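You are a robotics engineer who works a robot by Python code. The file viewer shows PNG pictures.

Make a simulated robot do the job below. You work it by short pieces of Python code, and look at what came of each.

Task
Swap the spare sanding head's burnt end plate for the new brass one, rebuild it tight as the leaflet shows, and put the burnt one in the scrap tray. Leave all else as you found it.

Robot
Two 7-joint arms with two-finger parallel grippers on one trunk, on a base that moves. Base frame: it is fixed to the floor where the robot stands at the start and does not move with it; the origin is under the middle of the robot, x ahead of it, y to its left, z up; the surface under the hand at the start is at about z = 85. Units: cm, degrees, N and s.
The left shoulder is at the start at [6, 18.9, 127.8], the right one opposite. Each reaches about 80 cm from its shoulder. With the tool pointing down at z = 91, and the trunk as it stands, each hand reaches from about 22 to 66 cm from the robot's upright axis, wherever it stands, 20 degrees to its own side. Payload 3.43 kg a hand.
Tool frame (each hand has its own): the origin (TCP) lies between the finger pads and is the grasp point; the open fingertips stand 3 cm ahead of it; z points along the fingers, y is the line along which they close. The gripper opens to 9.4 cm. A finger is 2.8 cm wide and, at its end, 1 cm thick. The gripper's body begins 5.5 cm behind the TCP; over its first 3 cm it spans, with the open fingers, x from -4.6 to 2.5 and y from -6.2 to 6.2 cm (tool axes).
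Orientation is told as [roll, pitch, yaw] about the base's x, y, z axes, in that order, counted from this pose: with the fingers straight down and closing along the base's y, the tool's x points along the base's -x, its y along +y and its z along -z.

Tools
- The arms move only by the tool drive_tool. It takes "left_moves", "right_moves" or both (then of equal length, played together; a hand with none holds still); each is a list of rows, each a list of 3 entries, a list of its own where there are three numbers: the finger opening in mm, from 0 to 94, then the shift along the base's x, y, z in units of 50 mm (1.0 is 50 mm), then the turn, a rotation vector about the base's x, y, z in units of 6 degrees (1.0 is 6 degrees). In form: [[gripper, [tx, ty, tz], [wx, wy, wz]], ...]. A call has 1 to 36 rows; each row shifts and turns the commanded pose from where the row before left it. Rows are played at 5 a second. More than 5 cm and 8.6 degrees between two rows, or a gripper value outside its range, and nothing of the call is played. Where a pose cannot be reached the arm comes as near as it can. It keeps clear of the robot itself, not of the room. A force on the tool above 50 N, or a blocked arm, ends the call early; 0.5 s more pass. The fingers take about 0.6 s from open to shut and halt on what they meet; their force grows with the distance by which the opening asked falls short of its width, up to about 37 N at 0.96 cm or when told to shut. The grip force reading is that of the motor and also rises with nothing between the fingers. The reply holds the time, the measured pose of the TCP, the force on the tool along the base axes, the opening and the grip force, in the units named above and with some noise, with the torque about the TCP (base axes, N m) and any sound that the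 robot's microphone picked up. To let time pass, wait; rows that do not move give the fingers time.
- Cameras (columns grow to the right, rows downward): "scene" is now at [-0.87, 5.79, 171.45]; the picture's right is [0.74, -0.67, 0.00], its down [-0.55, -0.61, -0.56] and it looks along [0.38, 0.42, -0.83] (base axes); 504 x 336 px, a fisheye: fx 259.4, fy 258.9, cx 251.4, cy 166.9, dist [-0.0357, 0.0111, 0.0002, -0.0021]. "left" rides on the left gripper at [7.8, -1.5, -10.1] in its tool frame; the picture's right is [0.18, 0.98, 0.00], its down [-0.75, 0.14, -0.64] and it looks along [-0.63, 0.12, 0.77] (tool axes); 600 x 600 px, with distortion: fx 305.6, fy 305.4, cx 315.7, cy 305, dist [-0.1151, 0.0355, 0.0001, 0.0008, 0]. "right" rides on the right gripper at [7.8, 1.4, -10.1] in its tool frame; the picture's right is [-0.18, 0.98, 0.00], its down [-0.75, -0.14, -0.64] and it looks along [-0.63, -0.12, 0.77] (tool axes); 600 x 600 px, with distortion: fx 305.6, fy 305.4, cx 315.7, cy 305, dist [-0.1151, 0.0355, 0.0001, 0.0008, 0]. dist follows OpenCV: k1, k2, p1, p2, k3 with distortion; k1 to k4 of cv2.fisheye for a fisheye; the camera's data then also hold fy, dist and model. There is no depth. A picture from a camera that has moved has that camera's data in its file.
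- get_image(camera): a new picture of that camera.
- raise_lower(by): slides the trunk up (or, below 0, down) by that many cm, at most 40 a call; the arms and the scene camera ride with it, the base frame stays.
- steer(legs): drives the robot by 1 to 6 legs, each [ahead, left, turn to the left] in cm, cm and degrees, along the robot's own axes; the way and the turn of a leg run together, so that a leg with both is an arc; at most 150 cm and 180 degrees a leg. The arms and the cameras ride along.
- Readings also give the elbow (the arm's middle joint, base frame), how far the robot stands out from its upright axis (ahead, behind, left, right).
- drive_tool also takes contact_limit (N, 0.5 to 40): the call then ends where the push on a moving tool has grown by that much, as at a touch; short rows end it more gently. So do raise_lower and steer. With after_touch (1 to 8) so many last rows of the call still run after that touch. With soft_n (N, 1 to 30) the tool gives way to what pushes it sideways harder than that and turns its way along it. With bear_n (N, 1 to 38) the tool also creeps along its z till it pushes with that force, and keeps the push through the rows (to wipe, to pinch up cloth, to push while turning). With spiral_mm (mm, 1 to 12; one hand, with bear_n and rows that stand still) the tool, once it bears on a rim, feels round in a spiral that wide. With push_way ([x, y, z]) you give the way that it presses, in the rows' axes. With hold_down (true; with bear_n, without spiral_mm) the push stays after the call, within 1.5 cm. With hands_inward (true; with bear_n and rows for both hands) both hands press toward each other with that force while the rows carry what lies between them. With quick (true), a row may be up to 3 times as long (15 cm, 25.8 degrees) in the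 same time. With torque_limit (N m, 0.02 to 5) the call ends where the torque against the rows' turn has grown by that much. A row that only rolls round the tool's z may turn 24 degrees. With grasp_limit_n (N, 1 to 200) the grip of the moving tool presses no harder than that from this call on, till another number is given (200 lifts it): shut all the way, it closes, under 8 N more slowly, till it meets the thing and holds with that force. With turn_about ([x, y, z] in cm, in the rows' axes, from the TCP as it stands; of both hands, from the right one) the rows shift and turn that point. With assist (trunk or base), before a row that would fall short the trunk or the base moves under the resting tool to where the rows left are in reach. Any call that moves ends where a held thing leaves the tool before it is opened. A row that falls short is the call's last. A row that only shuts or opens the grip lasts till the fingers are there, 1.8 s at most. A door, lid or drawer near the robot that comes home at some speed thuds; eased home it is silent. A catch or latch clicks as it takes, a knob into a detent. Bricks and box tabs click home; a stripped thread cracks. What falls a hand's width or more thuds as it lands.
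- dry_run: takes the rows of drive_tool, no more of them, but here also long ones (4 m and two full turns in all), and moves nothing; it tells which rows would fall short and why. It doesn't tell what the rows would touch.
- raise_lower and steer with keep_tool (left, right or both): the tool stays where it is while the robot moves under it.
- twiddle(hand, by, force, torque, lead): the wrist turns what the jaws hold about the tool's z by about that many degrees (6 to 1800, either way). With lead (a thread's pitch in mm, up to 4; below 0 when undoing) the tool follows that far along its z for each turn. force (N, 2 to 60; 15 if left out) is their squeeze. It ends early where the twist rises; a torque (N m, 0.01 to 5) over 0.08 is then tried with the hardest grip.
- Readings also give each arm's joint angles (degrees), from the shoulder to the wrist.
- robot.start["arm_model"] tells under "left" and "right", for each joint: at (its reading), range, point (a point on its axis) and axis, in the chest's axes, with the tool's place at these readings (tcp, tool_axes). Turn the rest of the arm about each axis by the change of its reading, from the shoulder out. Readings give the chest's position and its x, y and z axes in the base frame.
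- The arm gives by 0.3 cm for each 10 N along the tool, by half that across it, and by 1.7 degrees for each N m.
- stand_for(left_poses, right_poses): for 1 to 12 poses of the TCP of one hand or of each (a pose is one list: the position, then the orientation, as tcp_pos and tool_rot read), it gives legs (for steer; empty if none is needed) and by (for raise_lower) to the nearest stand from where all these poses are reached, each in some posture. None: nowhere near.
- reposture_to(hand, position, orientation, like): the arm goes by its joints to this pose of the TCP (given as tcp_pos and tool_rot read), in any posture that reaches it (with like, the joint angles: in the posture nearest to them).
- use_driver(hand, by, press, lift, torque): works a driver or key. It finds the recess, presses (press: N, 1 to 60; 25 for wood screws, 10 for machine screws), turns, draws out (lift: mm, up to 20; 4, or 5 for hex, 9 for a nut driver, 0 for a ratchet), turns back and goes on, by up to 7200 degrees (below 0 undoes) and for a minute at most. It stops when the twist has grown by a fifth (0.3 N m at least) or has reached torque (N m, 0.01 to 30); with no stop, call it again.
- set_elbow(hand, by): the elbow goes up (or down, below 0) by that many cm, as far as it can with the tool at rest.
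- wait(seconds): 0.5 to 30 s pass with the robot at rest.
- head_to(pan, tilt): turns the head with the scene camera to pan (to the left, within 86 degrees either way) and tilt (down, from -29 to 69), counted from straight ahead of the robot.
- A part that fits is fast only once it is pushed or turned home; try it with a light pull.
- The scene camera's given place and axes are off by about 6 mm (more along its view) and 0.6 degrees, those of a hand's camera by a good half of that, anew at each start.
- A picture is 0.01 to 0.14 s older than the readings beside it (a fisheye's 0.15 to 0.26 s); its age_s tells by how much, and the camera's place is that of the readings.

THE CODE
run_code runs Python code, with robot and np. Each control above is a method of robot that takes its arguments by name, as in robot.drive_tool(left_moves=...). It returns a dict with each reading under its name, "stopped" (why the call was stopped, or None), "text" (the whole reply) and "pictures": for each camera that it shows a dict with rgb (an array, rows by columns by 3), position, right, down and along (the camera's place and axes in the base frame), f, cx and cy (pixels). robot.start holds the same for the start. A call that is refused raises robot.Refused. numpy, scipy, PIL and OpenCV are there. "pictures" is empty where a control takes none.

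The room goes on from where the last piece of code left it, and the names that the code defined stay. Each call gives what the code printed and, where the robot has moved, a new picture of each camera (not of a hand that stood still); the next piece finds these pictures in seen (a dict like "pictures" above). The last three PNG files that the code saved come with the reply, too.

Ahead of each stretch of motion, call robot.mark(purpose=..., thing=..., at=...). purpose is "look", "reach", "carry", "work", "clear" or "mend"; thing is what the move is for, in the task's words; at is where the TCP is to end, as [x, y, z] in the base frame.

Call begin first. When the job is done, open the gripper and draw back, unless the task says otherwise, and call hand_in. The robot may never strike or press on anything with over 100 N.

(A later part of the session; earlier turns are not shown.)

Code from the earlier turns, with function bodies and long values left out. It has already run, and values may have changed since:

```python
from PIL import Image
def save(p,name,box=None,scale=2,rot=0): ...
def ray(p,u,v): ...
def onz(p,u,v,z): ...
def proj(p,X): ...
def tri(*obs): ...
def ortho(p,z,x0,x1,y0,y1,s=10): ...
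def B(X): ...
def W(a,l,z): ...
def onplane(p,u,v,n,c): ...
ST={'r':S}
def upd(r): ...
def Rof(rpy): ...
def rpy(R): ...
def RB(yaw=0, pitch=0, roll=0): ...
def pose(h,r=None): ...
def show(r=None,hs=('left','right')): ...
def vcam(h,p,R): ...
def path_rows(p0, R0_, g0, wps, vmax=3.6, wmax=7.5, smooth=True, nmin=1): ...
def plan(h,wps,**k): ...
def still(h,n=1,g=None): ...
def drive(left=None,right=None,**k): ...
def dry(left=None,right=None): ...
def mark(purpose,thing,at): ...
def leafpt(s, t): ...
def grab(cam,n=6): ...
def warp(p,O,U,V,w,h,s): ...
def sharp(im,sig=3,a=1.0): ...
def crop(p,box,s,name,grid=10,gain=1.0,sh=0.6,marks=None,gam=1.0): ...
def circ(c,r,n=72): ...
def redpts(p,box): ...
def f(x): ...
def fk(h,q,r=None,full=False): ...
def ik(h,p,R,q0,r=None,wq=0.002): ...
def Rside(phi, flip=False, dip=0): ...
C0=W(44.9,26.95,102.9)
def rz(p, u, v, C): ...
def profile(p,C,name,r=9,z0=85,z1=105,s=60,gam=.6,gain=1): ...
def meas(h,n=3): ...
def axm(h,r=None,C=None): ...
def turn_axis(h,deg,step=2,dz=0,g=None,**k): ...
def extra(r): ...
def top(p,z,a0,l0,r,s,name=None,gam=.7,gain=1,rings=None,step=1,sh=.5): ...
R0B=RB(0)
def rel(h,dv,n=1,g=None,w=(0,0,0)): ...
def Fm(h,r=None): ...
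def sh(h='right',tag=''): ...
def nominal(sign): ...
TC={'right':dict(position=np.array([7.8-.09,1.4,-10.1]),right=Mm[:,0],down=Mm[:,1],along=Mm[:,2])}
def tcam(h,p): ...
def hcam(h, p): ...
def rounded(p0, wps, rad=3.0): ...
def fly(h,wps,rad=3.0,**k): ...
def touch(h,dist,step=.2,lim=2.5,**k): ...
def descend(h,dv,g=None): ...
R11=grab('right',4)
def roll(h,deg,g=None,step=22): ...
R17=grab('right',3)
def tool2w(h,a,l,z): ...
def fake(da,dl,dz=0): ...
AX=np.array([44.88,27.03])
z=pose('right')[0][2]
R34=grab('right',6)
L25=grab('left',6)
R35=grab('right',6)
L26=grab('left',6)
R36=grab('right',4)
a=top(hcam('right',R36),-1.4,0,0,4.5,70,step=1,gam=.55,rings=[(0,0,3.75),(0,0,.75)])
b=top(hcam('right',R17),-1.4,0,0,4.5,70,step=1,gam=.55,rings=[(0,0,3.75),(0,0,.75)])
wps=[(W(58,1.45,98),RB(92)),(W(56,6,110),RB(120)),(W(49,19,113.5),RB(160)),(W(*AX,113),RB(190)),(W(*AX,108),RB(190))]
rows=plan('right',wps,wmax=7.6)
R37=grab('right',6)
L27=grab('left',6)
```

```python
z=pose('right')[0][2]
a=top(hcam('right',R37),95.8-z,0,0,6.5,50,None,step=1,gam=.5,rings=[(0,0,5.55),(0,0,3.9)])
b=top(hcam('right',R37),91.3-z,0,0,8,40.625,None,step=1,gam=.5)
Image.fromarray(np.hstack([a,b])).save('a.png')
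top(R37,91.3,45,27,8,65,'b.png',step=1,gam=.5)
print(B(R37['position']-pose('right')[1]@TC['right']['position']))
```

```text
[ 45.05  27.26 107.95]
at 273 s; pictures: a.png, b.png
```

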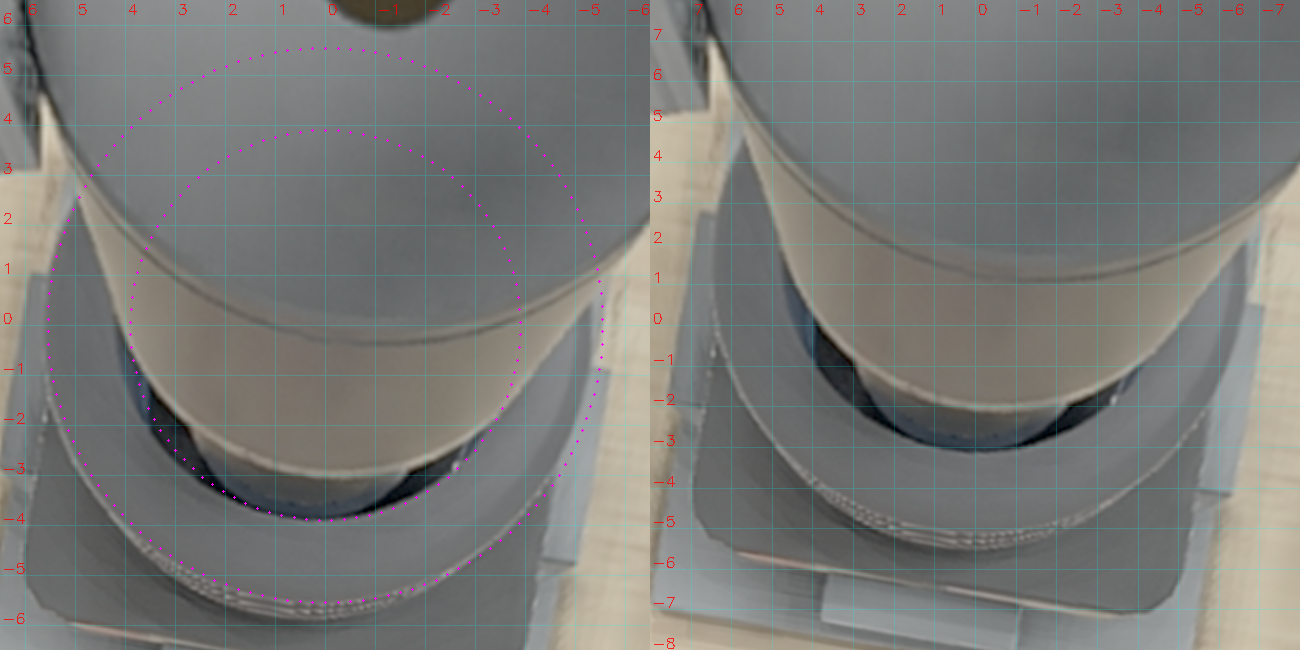

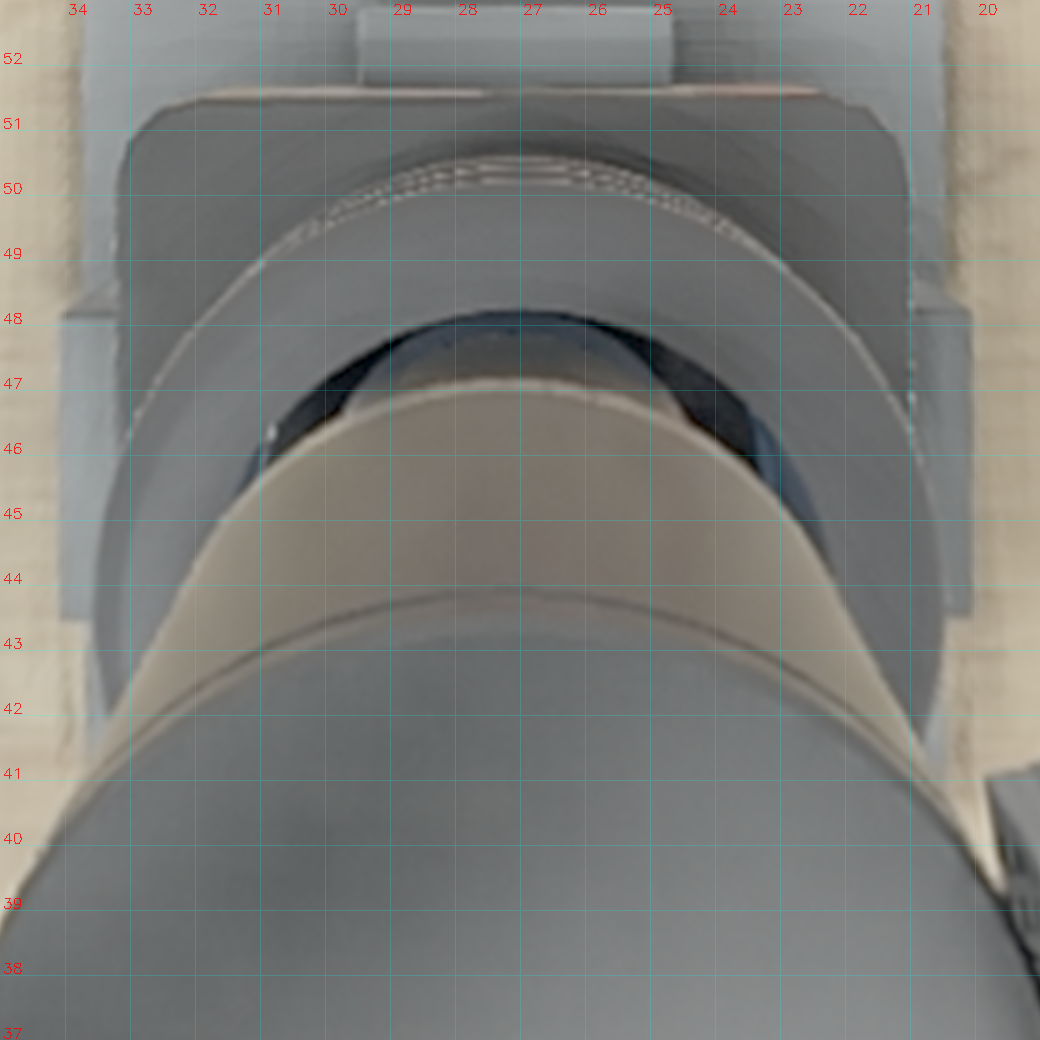

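```python
r=drive(right=rel('right',W(.15,-.14,-1.6),3)+rel('right',[0,0,-5.2],15)+rel('right',[0,0,-1.4],8),contact_limit=5);sh()
L28=grab('left',6);profile(L28,C0,'a.png',r=7,z0=90,z1=104,s=70,gam=.6)
```

```text
r B [ 45.11  27.08 100.52] rpy [   0.1    0.  -170.1] F [-0.67 -0.92 -4.4 ] M [ 0.13 -0.01  0.05] w 7.52 gf 36.2 ['stopped in row 24 (right hand): the force on the tool changed by as much as was asked; the commanded pose now ']
at 278 s; pictures: scene, right, a.png
```

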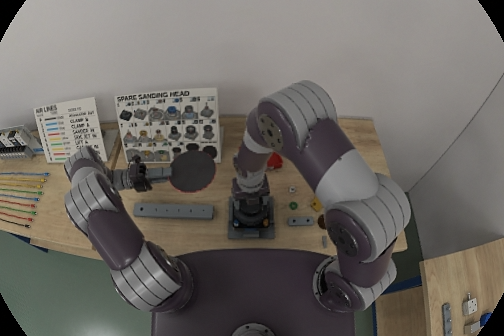

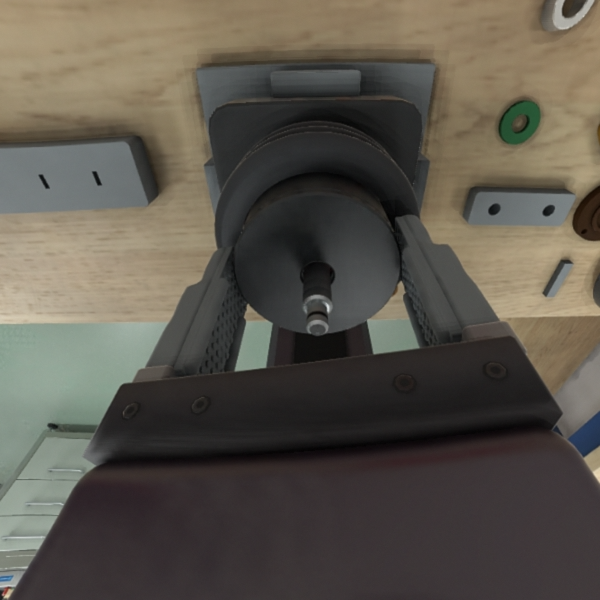

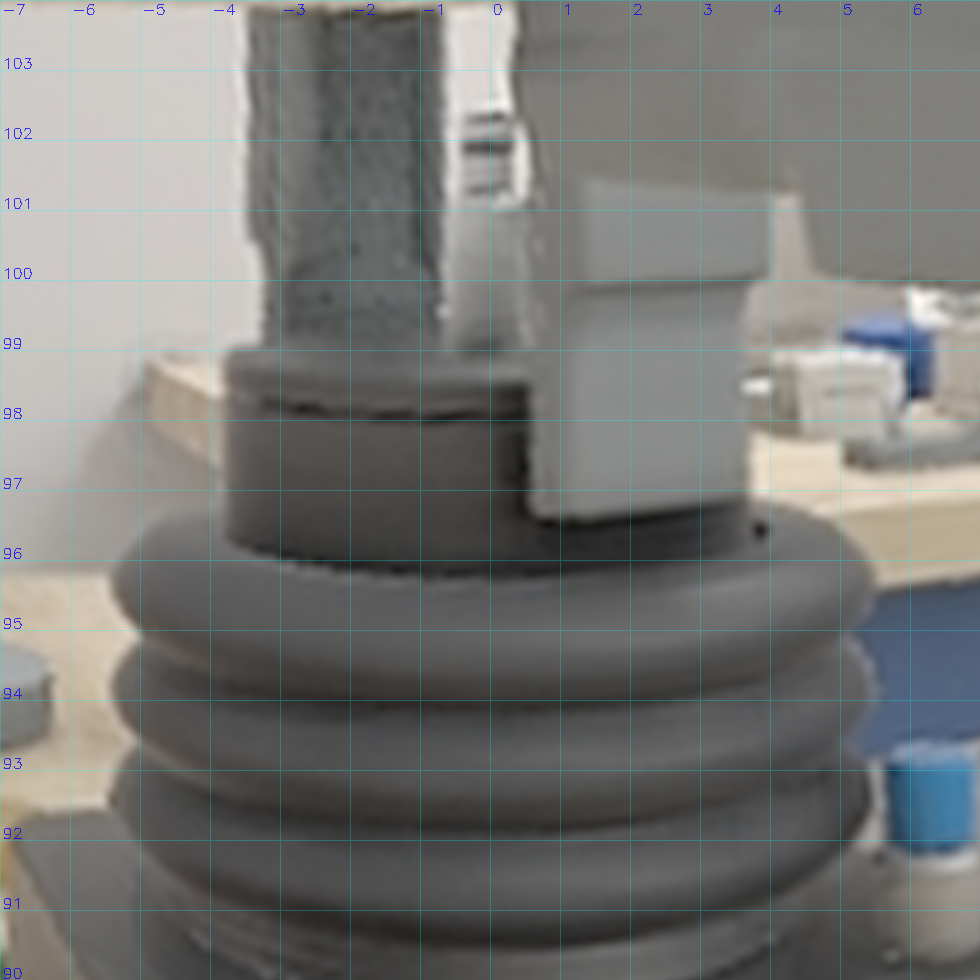

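```python
mark('work','housing',W(*AX,99.95))
r=drive(right=rel('right',W(-.03,0,-.28))+still('right',2));sh()
r=drive(right=roll('right',-315,step=18)+still('right',2),torque_limit=0.35);sh();TIN=315
L29=grab('left',6);profile(L29,C0,'a.png',r=7,z0=94,z1=104,s=70,gam=.6)
```

```text
r B [ 45.11  27.08 100.52] rpy [   0.2    0.  -170.1] F [ 1.94 -1.98  1.96] M [0.08 0.   0.03] w 7.52 gf 36.1 []
 r B [ 45.13  26.97 100.24] rpy [   0.1    0.1 -125.6] F [ 2.64  2.03 -1.27] M [ 0.02 -0.02  0.04] w 7.53 gf 36.7 []
at 283 s; pictures: scene, right, a.png
```

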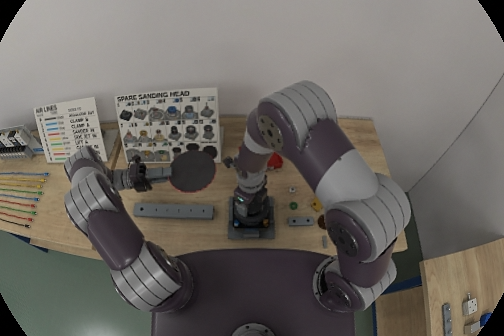

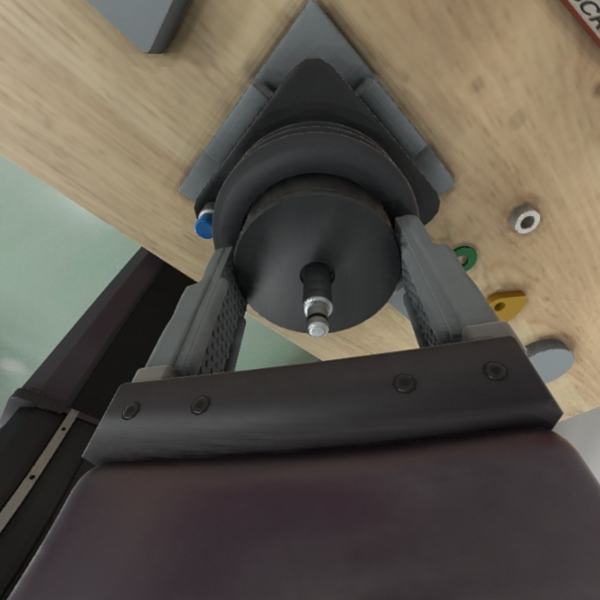

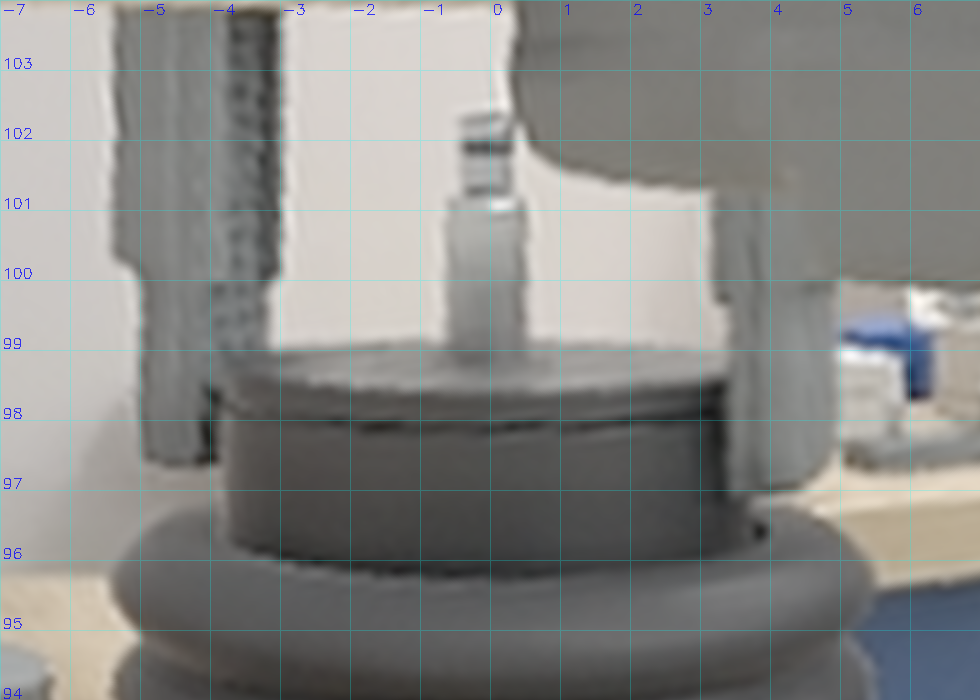

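```python
def stroke(deg,back,dz=-.08,dxy=(0,0),lim=.3):
    r=drive(right=rel('right',W(dxy[0],dxy[1],0),1,g=80)+still('right',1,87)+roll('right',back,87)+still('right',1,78)+still('right',3,66)+rel('right',[0,0,dz],1,g=66));sh(tag='grip')
    r=drive(right=roll('right',-deg,step=18)+still('right',2),torque_limit=lim);sh(tag='turn');return r
r=stroke(315,315,dxy=(.04,.01));TIN+=315
if not r['stopped']:
    r=stroke(315,315,dz=-.13);TIN+=315
print(TIN)
L30=grab('left',6);profile(L30,C0,'a.png',r=7,z0=94,z1=104,s=70,gam=.6)
```

```text
grip r B [ 44.94  27.   100.25] rpy [   0.3   -0.1 -170.1] F [-0.69 -0.7   1.4 ] M [ 0.05 -0.07 -0.02] w 7.52 gf 32.7 []
turn r B [ 44.95  26.97 100.1 ] rpy [   0.3    0.  -125.2] F [ 0.03  0.12 -0.1 ] M [-0.08 -0.14 -0.02] w 7.52 gf 32.8 []
grip r B [ 45.03  26.9  100.18] rpy [   0.2    0.  -170. ] F [ 0.51 -1.48  5.2 ] M [-0.21 -0.16  0.03] w 7.53 gf 33.6 []
turn r B [ 45.04  26.85 100.06] rpy [   0.2   -0.2 -125.5] F [ 0.93 -0.08  2.51] M [ 0.02 -0.01 -0.02] w 7.53 gf 33.7 []
945
at 305 s; pictures: scene, a.png
```

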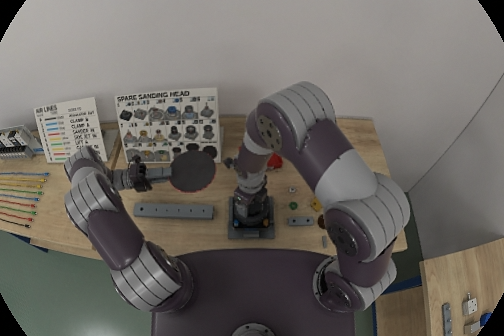

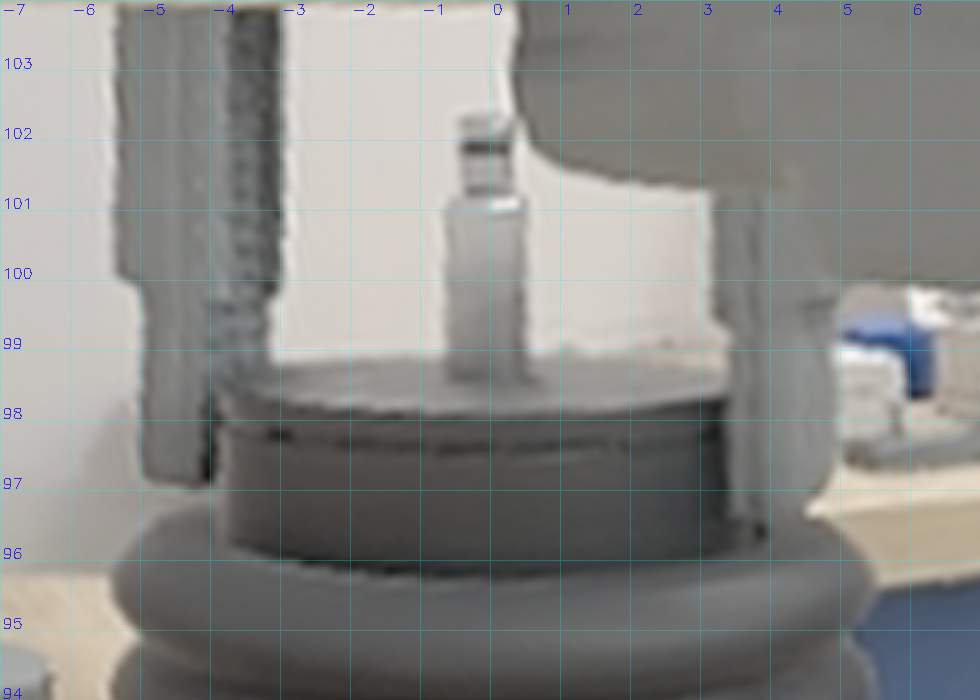

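```python
r=drive(right=still('right',1,80)+still('right',1,87)+roll('right',230,87)+still('right',1,78)+still('right',3,62));sh(tag='grip')
r=drive(right=roll('right',-225,step=7),torque_limit=.25);sh(tag='turn');print(r['text'][-400:])
```

```text
grip r B [ 44.94  26.9  100.06] rpy [  0.5   0.  104.8] F [1.61 1.43 0.02] M [ 0.03  0.04 -0.03] w 7.54 gf 37.3 []
turn r B [ 44.93  26.91 100.02] rpy [  0.4   0.1 -20.8] F [0.18 0.47 0.  ] M [ 0.1  -0.05 -0.28] w 7.54 gf 36.8 ['stopped in row 20 (right hand): the torque grew by the amount asked; the commanded pose is now the measured on']
.0, -220.0]
trunk travel left (down, up): [-84.7, 14.3]
robot x, y, heading: [0.55, 28.44, 20.7]
stands out: [49.4, 26.1, 52.4, 27.8]
chest position: [0.67, 28.72, 127.52]
chest axes: [[0.9351, 0.3543, -0.0016], [-0.3543, 0.9351, -0.0016], [0.001, 0.002, 1.0]]
head pan, tilt: [0.0, 58.0]
stopped in row 20 (right hand): the torque grew by the amount asked; the commanded pose is now the measured one
at 315 s; pictures: scene, right
```

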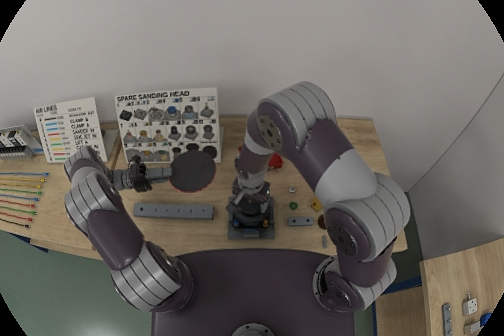

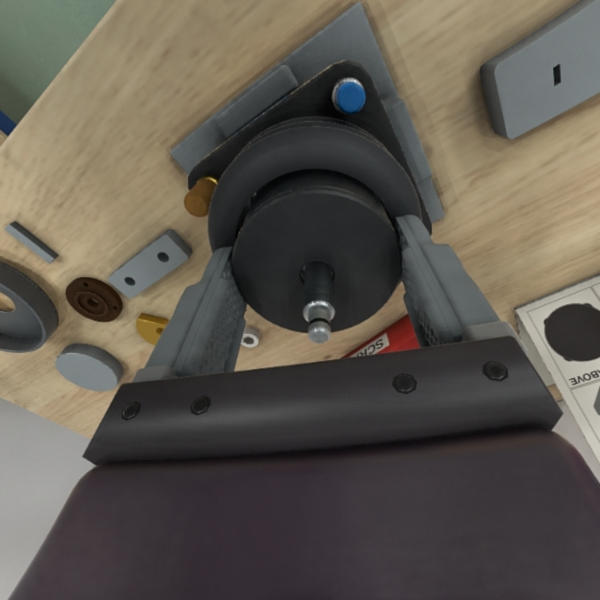

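```python
for i in range(14):
    r=drive(right=rel('right',[0,0,0],1,w=(0,0,-2.0 if abs(ST['r']['right_moment'][2])<.45 else -.7)));sh(tag=str(i))
    if r['right_moment'][2]>.62 or extra(r): break
```

```text
0 r B [ 44.93  26.91 100.02] rpy [  0.4   0.2 -21.2] F [-0.46 -0.36  0.6 ] M [ 0.01 -0.03  0.33] w 7.54 gf 36.6 []
1 r B [ 44.93  26.91 100.02] rpy [  0.3   0.1 -23.3] F [-0.35 -0.08  0.5 ] M [ 0.03 -0.06  0.36] w 7.54 gf 36.8 []
2 r B [ 44.93  26.91 100.02] rpy [  0.3   0.1 -25.6] F [-0.28  0.11  0.1 ] M [ 0.04 -0.06  0.4 ] w 7.54 gf 37.0 []
3 r B [ 44.93  26.91 100.02] rpy [  0.3   0.2 -27.3] F [-0.46 -0.36  0.6 ] M [ 0.05 -0.04  0.4 ] w 7.54 gf 36.7 []
4 r B [ 44.93  26.91 100.02] rpy [  0.3   0.2 -29.2] F [-0.17 -1.01  0.  ] M [ 0.06 -0.04  0.41] w 7.54 gf 37.0 []
5 r B [ 44.94  26.91 100.02] rpy [  0.4   0.1 -31. ] F [-0.4  -1.88 -0.3 ] M [ 0.02 -0.05  0.6 ] w 7.54 gf 37.0 []
6 r B [ 44.94  26.91 100.02] rpy [  0.2   0.  -31.7] F [ 0.05 -0.98  0.5 ] M [-0.04 -0.02  0.67] w 7.54 gf 36.7 []
at 318 s; pictures: scene, right
```

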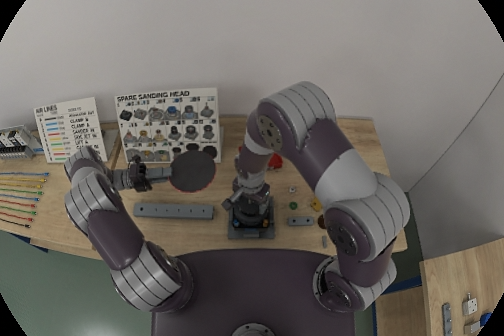

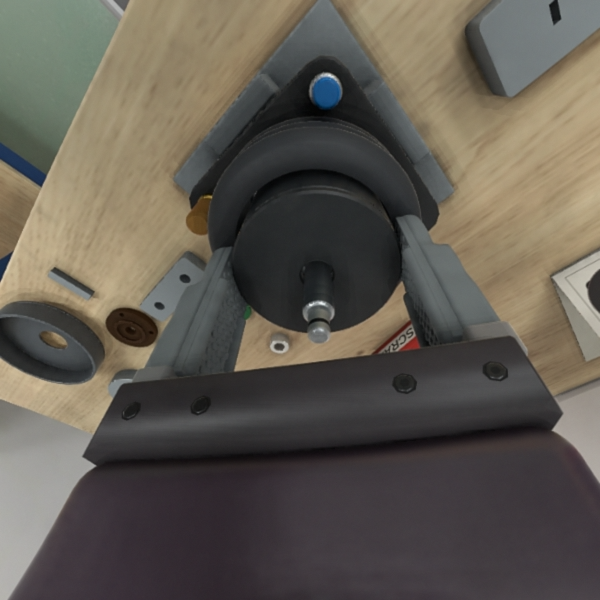

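```python
mark('clear','housing',W(*AX,107))
r=drive(right=rel('right',[0,0,0],1,g=76,w=(0,0,.8))+still('right',1,87));sh()
mark('reach','shroud',W(36.48,-14.44,89.7))
wps=[(W(44.93,26.9,103.5),RB(-28),87),(W(44.3,25,107.5),RB(-22),80),(W(39,-4,105),RB(-4),35),(W(36.6,-13.8,97.5),R0B,22),(W(36.48,-14.44,92.6),R0B,22)]
rows=plan('right',wps);print(dry(right=rows))
r=drive(right=rows);sh()
R38=grab('right',5)
top(hcam('right',R38),88.25-pose('right')[0][2],0,5,8,60,'a.png',step=1,rings=[(0,5.8,6),(0,5.8,5.7)])
L31=grab('left',6);profile(L31,C0,'b.png',r=8,z0=88,z1=104,s=55,gam=.6)
```

```text
r B [ 44.95  26.92 100.04] rpy [  0.2   0.  -32. ] F [-0.32  0.55 -0.6 ] M [-0.02 -0.   -0.02] w 8.66 gf 0.2 []
every row is in reach
 r B [ 36.54 -14.49  92.3 ] rpy [ 0.3  0.3 -0.4] F [ 0.27 -0.42 -0.3 ] M [-0.01  0.03  0.01] w 2.17 gf 0.0 []
at 323 s; pictures: scene, right, a.png, b.png
```

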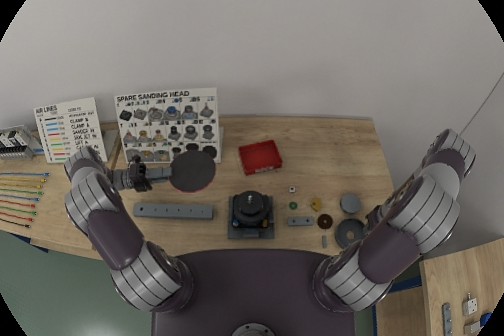

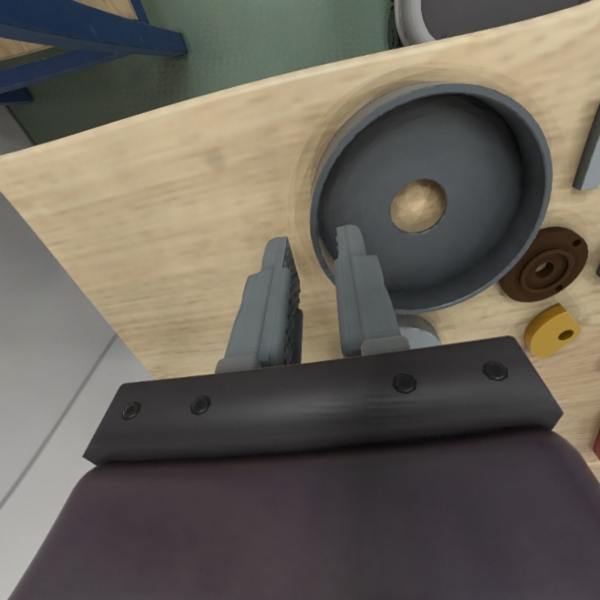

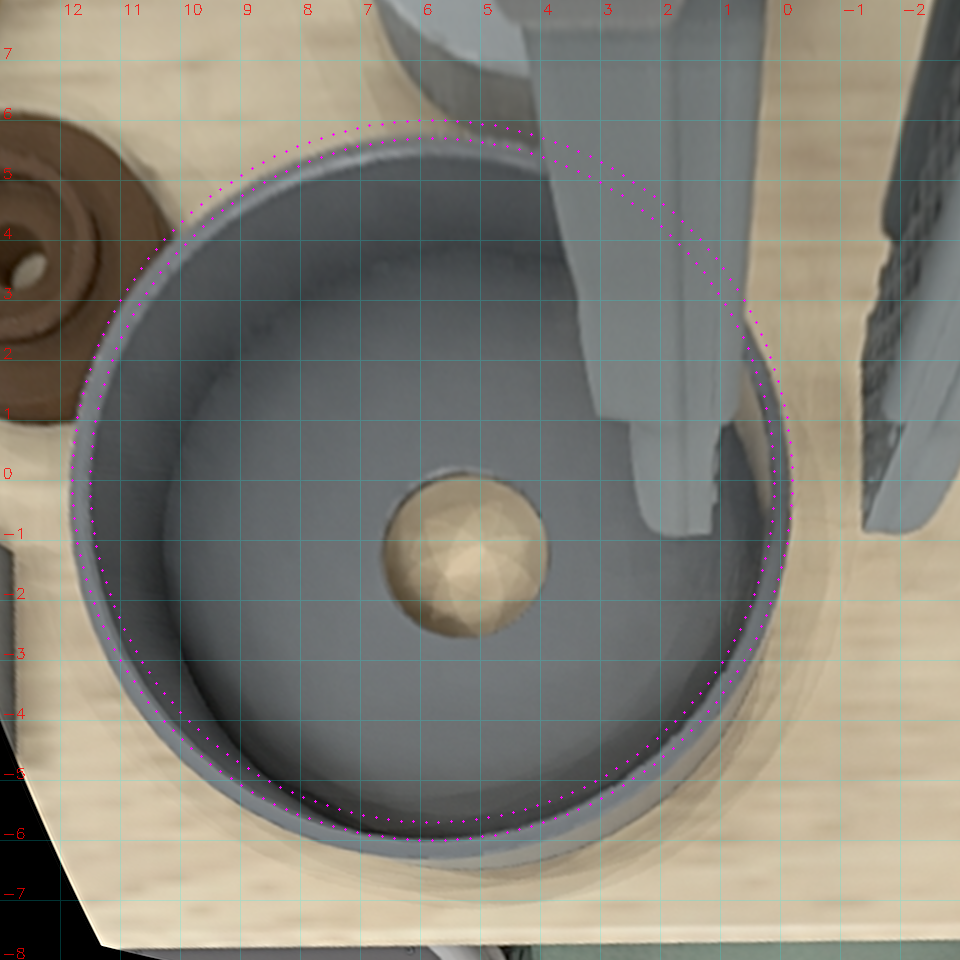

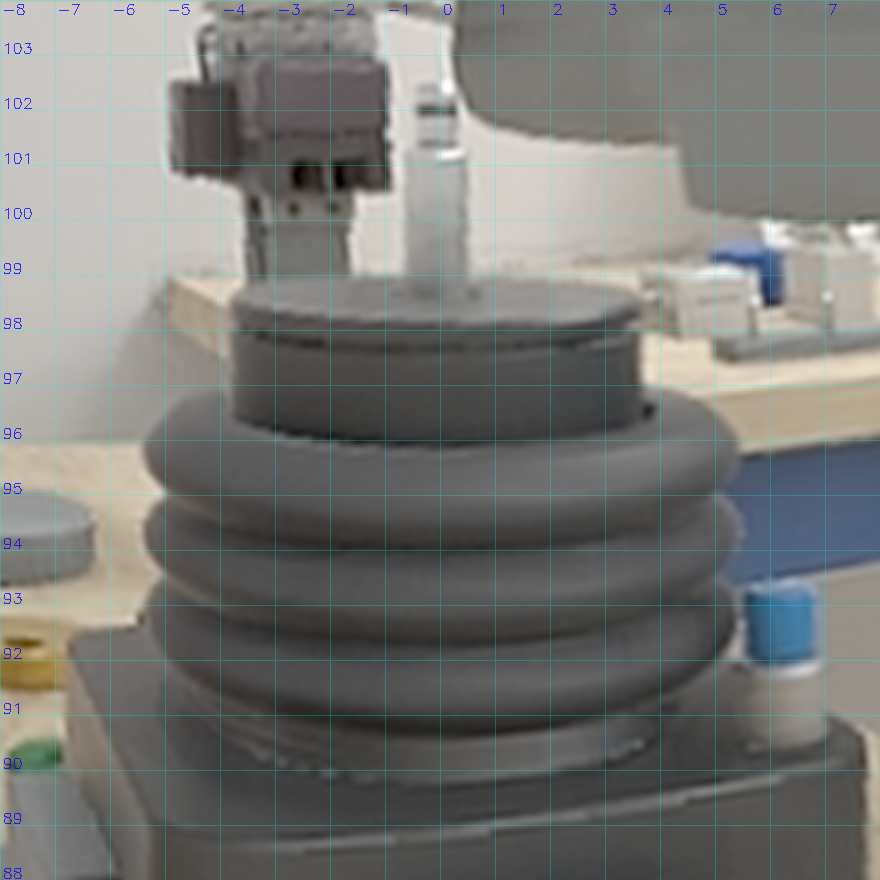

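```python
rows=descend('right',tool2w('right',-.26,.03,-2.7),20);rows[0][2]=list(W(-.15,-.2,.3)/6)
r=drive(right=rows+still('right',1,12)+still('right',1,6)+still('right',3,0));sh()
R39=grab('right',4)
AX=np.array([44.95,26.98])
mark('carry','shroud',W(AX[0],AX[1]-5.85,102.4))
r=drive(right=fly('right',[(W(36.5,-14,103),R0B),(W(41,4,108.7),R0B),(W(AX[0],AX[1]-5.85,108.7),R0B),(W(AX[0],AX[1]-5.85,104.3),R0B)],rad=6));sh()
R40=grab('right',5);L32=grab('left',6)
z=pose('right')[0][2]
a=top(hcam('right',R40),-3.45,0,5.8,3,110,None,step=.5,gam=.55);b=top(hcam('right',R11),-3.45,0,5.8,3,110,None,step=.5,gam=.55)
Image.fromarray(np.hstack([a,b])).save('a.png')
profile(L32,C0,'b.png',r=8,z0=93,z1=105,s=65,gam=.6)
```

```text
r B [ 36.27 -14.57  89.67] rpy [0.1 0.2 0.3] F [-0.    0.05  0.43] M [-0.05  0.02 -0.01] w 0.38 gf 37.9 []
 r B [ 44.87  21.29 104.27] rpy [-0.1 -0.2 -0.3] F [-0.12 -0.6  -0.7 ] M [-0.04 -0.   -0.03] w 0.38 gf 36.7 []
at 330 s; pictures: scene, right, a.png, b.png
```

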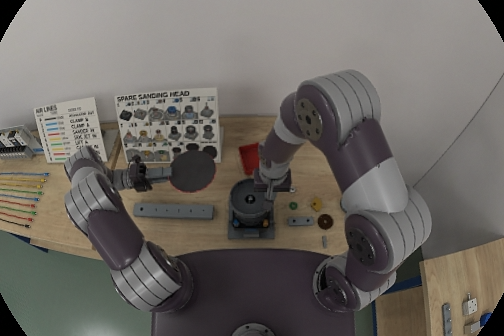

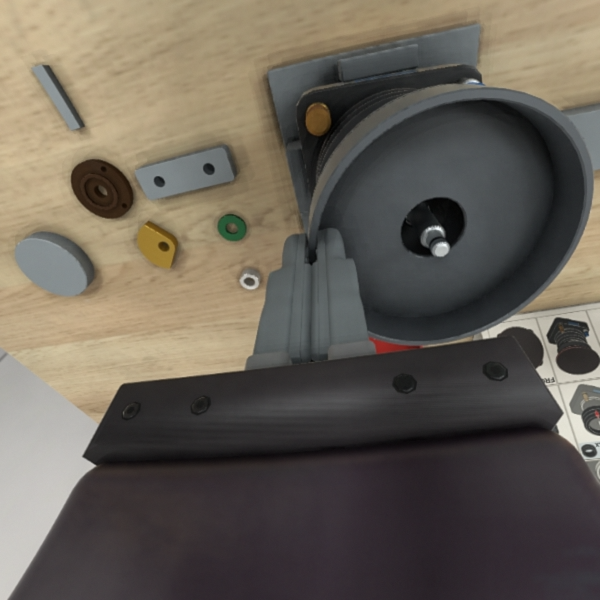

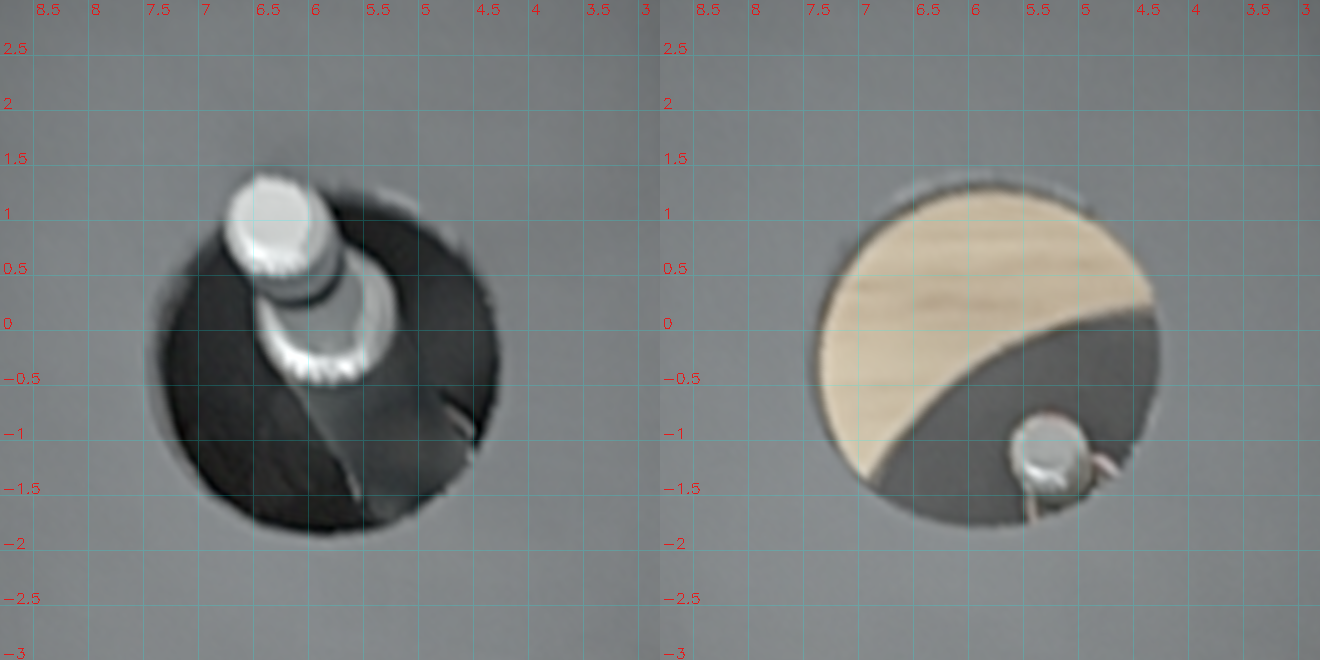

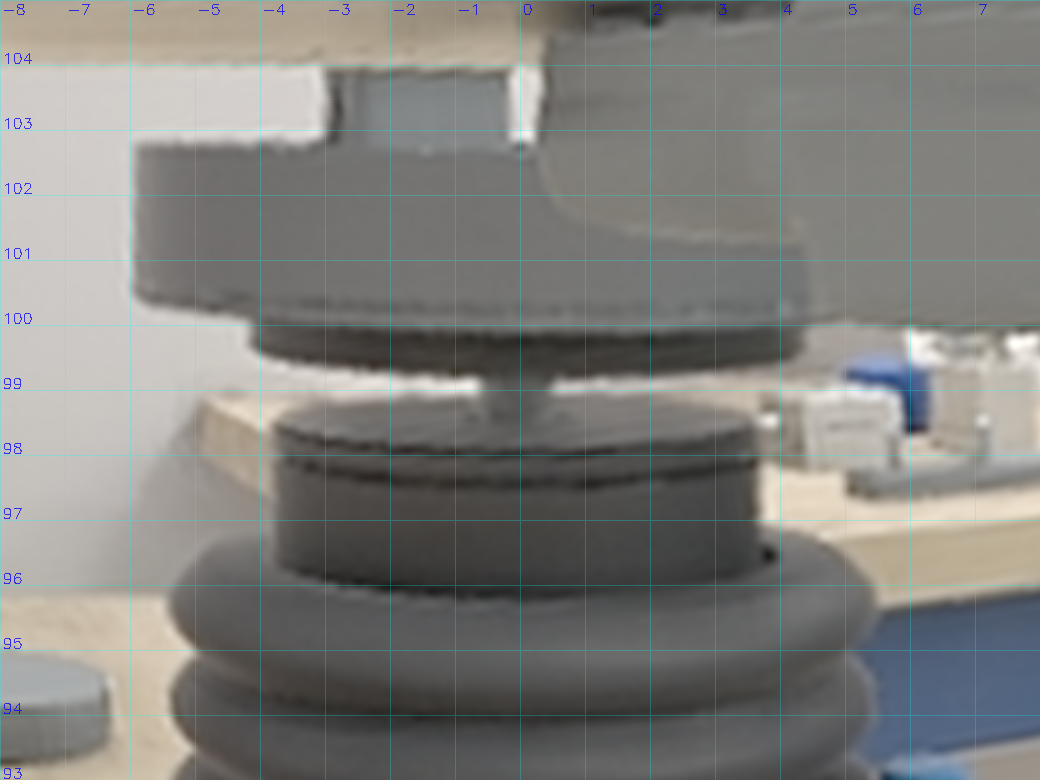

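```python
r=drive(right=rel('right',W(.17,-.08,-.5),1)+rel('right',[0,0,-1.9],12),contact_limit=4);sh()
L33=grab('left',6);profile(L33,C0,'b.png',r=8,z0=93,z1=105,s=65,gam=.6)
```

```text
r B [ 45.05  21.28 103.31] rpy [-0.1 -0.2 -0.2] F [-0.27  0.42  0.1 ] M [-0.    0.04 -0.02] w 0.38 gf 37.1 ['stopped in row 7 (right hand): the force on the tool changed by as much as was asked; the commanded pose now l']
at 332 s; pictures: scene, right, b.png
```

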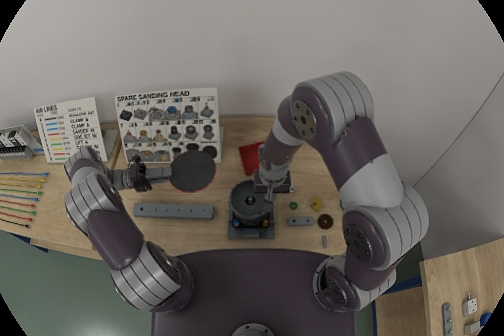

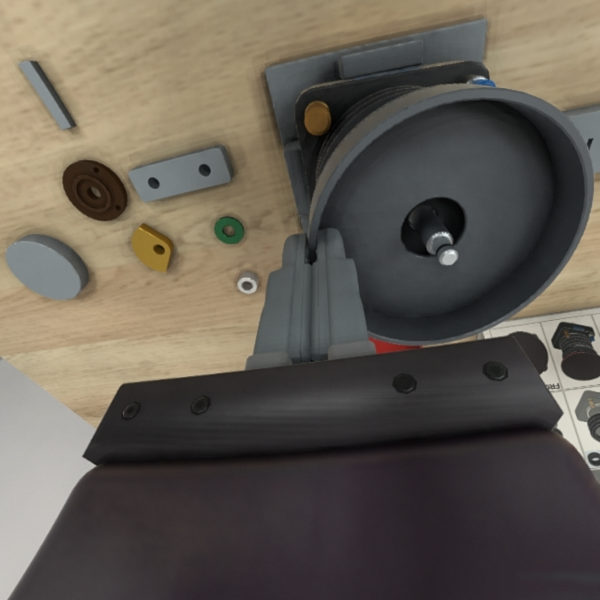

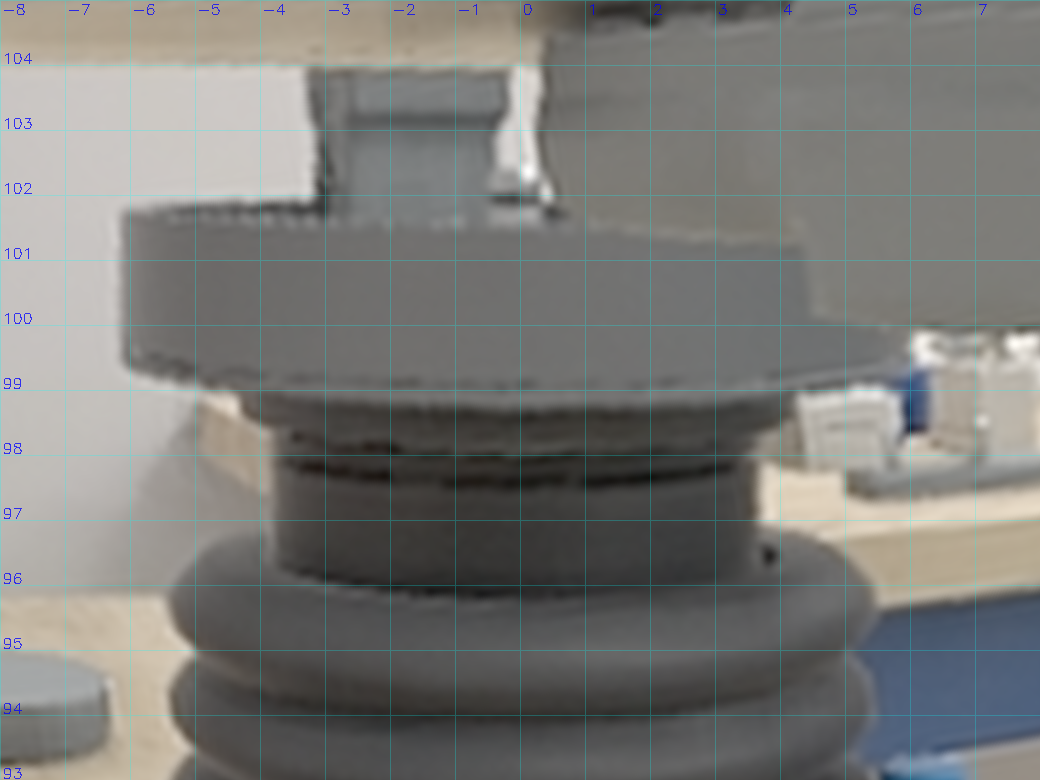

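```python
r=drive(right=rel('right',[0,0,-.15])+still('right',3));sh()
F=B(Fm('right'))-[0,0,-1.0];M=B(r['right_moment'])-[-.05,0,0]
print('contact a,l rel TCP',-M[1]/F[2]*100,M[0]/F[2]*100)
R41=grab('right',6)
hc=hcam('right',R41);z=pose('right')[0][2]
a=top(hc,-3.5,0,5.8,2.5,140,None,step=.5,gam=.55,rings=[(-.22,5.85,1.56)]);b=top(hc,102.4-z,0,5.8,2.5,140,None,step=.5,gam=.55)
Image.fromarray(np.hstack([a,b])).save('a.png')
top(hc,-1.48,0,5.8,6.5,85,'b.png',step=1,gam=.55,rings=[(-.15,5.85,6),(-.15,5.85,5.7)])
```

```text
r B [ 45.06  21.26 103.27] rpy [ 0.1 -0.1 -0.2] F [ 0.2  -1.42  4.16] M [0.05 0.17 0.01] w 0.38 gf 37.4 []
contact a,l rel TCP -3.3279880885849136 2.0323797506651595
at 333 s; pictures: scene, a.png, b.png
```

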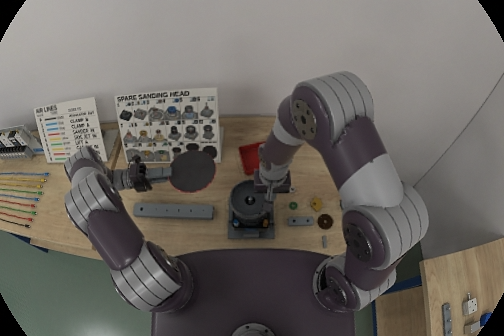

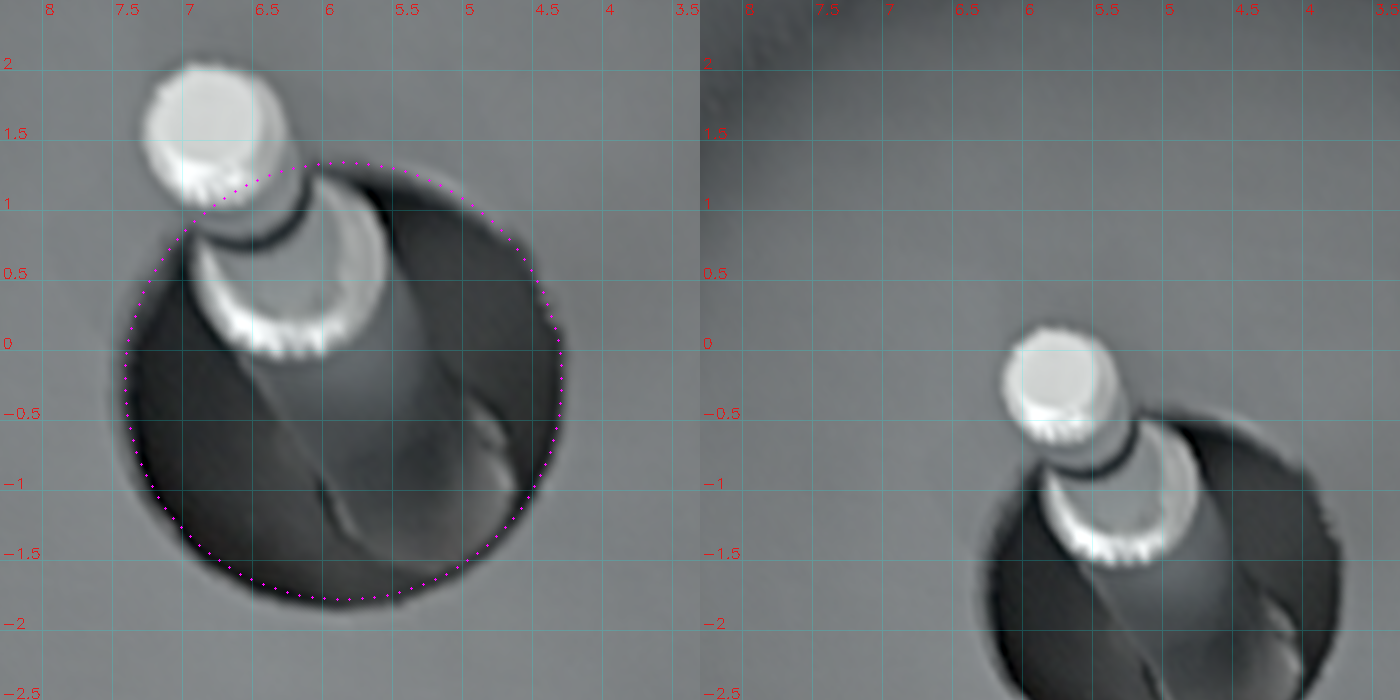

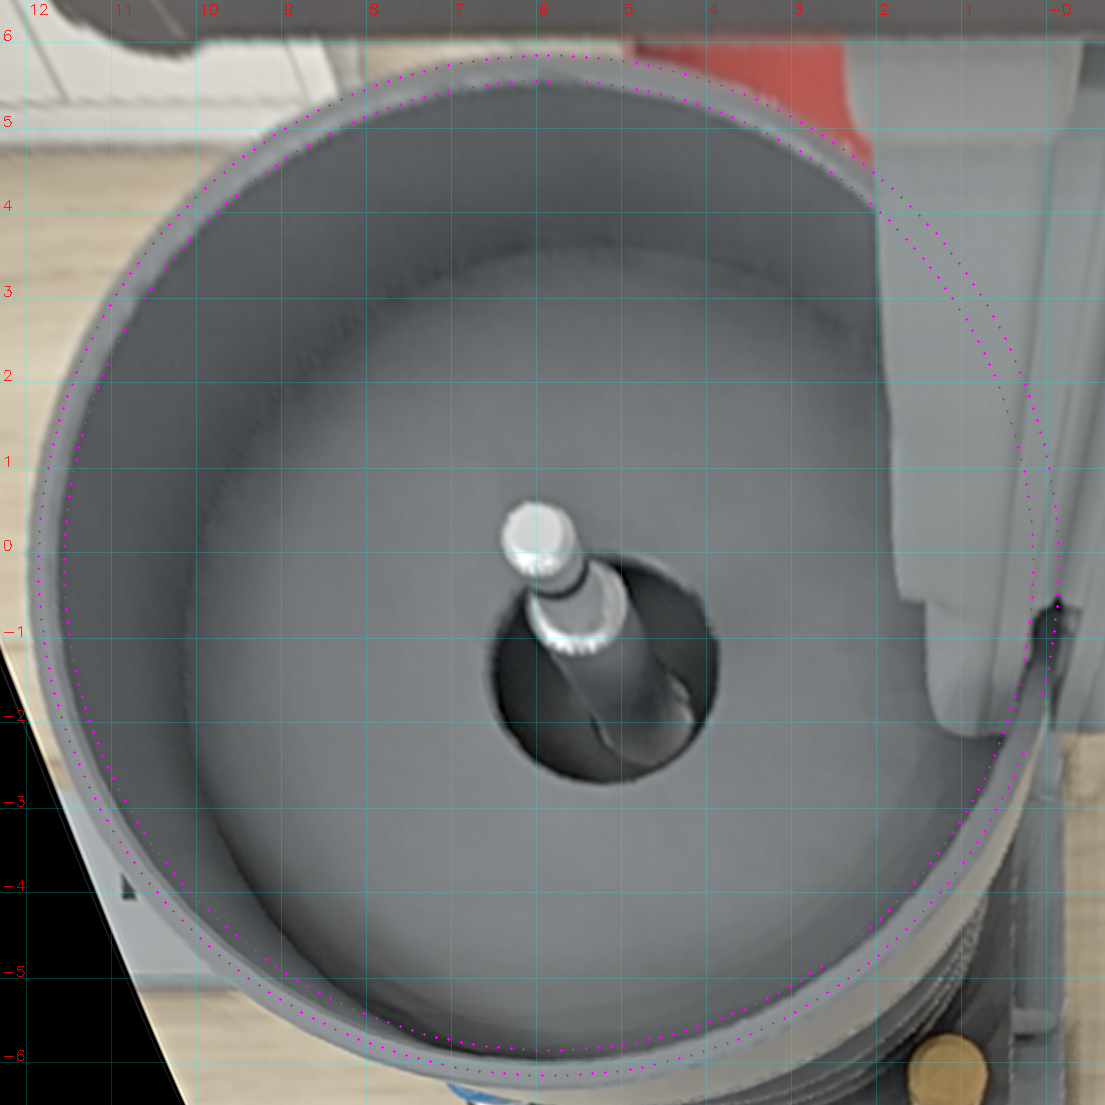

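```python
r=drive(right=rel('right',W(-.03,-.06,.12),1)+rel('right',W(-.03,-.07,0),1)+rel('right',[0,0,-1.2],9),contact_limit=5);sh()
```

```text
r B [ 45.15  21.05 103.15] rpy [ 0.  -0.3 -0.2] F [-0.27 -0.43 -0.8 ] M [-0.02  0.02  0.01] w 0.38 gf 37.1 ['stopped in row 5 (right hand): the force on the tool changed by as much as was asked; the commanded pose now l']
at 334 s; pictures: scene
```

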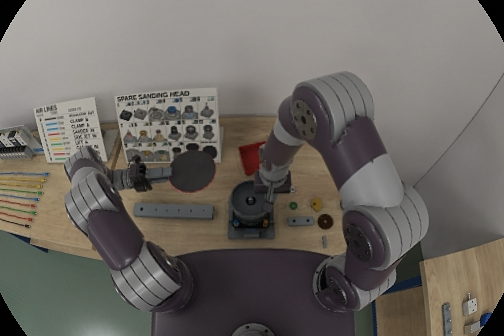

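```python
def contact(h='right',W0=-1.0,M0=(-.05,0,0),zc=-4.6):
    r=ST['r'];F=B(Fm(h))-[0,0,W0];M=B(r[h+'_moment'])-M0
    return np.array([(zc/100*F[0]-M[1])/F[2]*100,(M[0]+zc/100*F[1])/F[2]*100]),F
r=drive(right=rel('right',[0,0,-.2])+still('right',3));sh();print(contact())
R42=grab('right',6);L34=grab('left',6)
hc=hcam('right',R42);z=pose('right')[0][2]
a=top(hc,-3.5,0,5.8,2.5,140,None,step=.5,gam=.55,rings=[(-.22,5.85,1.56)]);b=top(hc,102.4-z,0,5.8,2.5,140,None,step=.5,gam=.55)
Image.fromarray(np.hstack([a,b])).save('a.png')
profile(L34,C0,'b.png',r=7,z0=95,z1=103,s=100,gam=.5)
```

```text
r B [ 45.05  21.16 103.05] rpy [ 0.  -0.3 -0.2] F [ 0.22 -0.07 -0.93] M [-0.03  0.03  0.02] w 0.38 gf 37.2 []
(array([-61.43,  33.02]), array([ 0.22, -0.07,  0.07]))
at 335 s; pictures: scene, a.png, b.png
```

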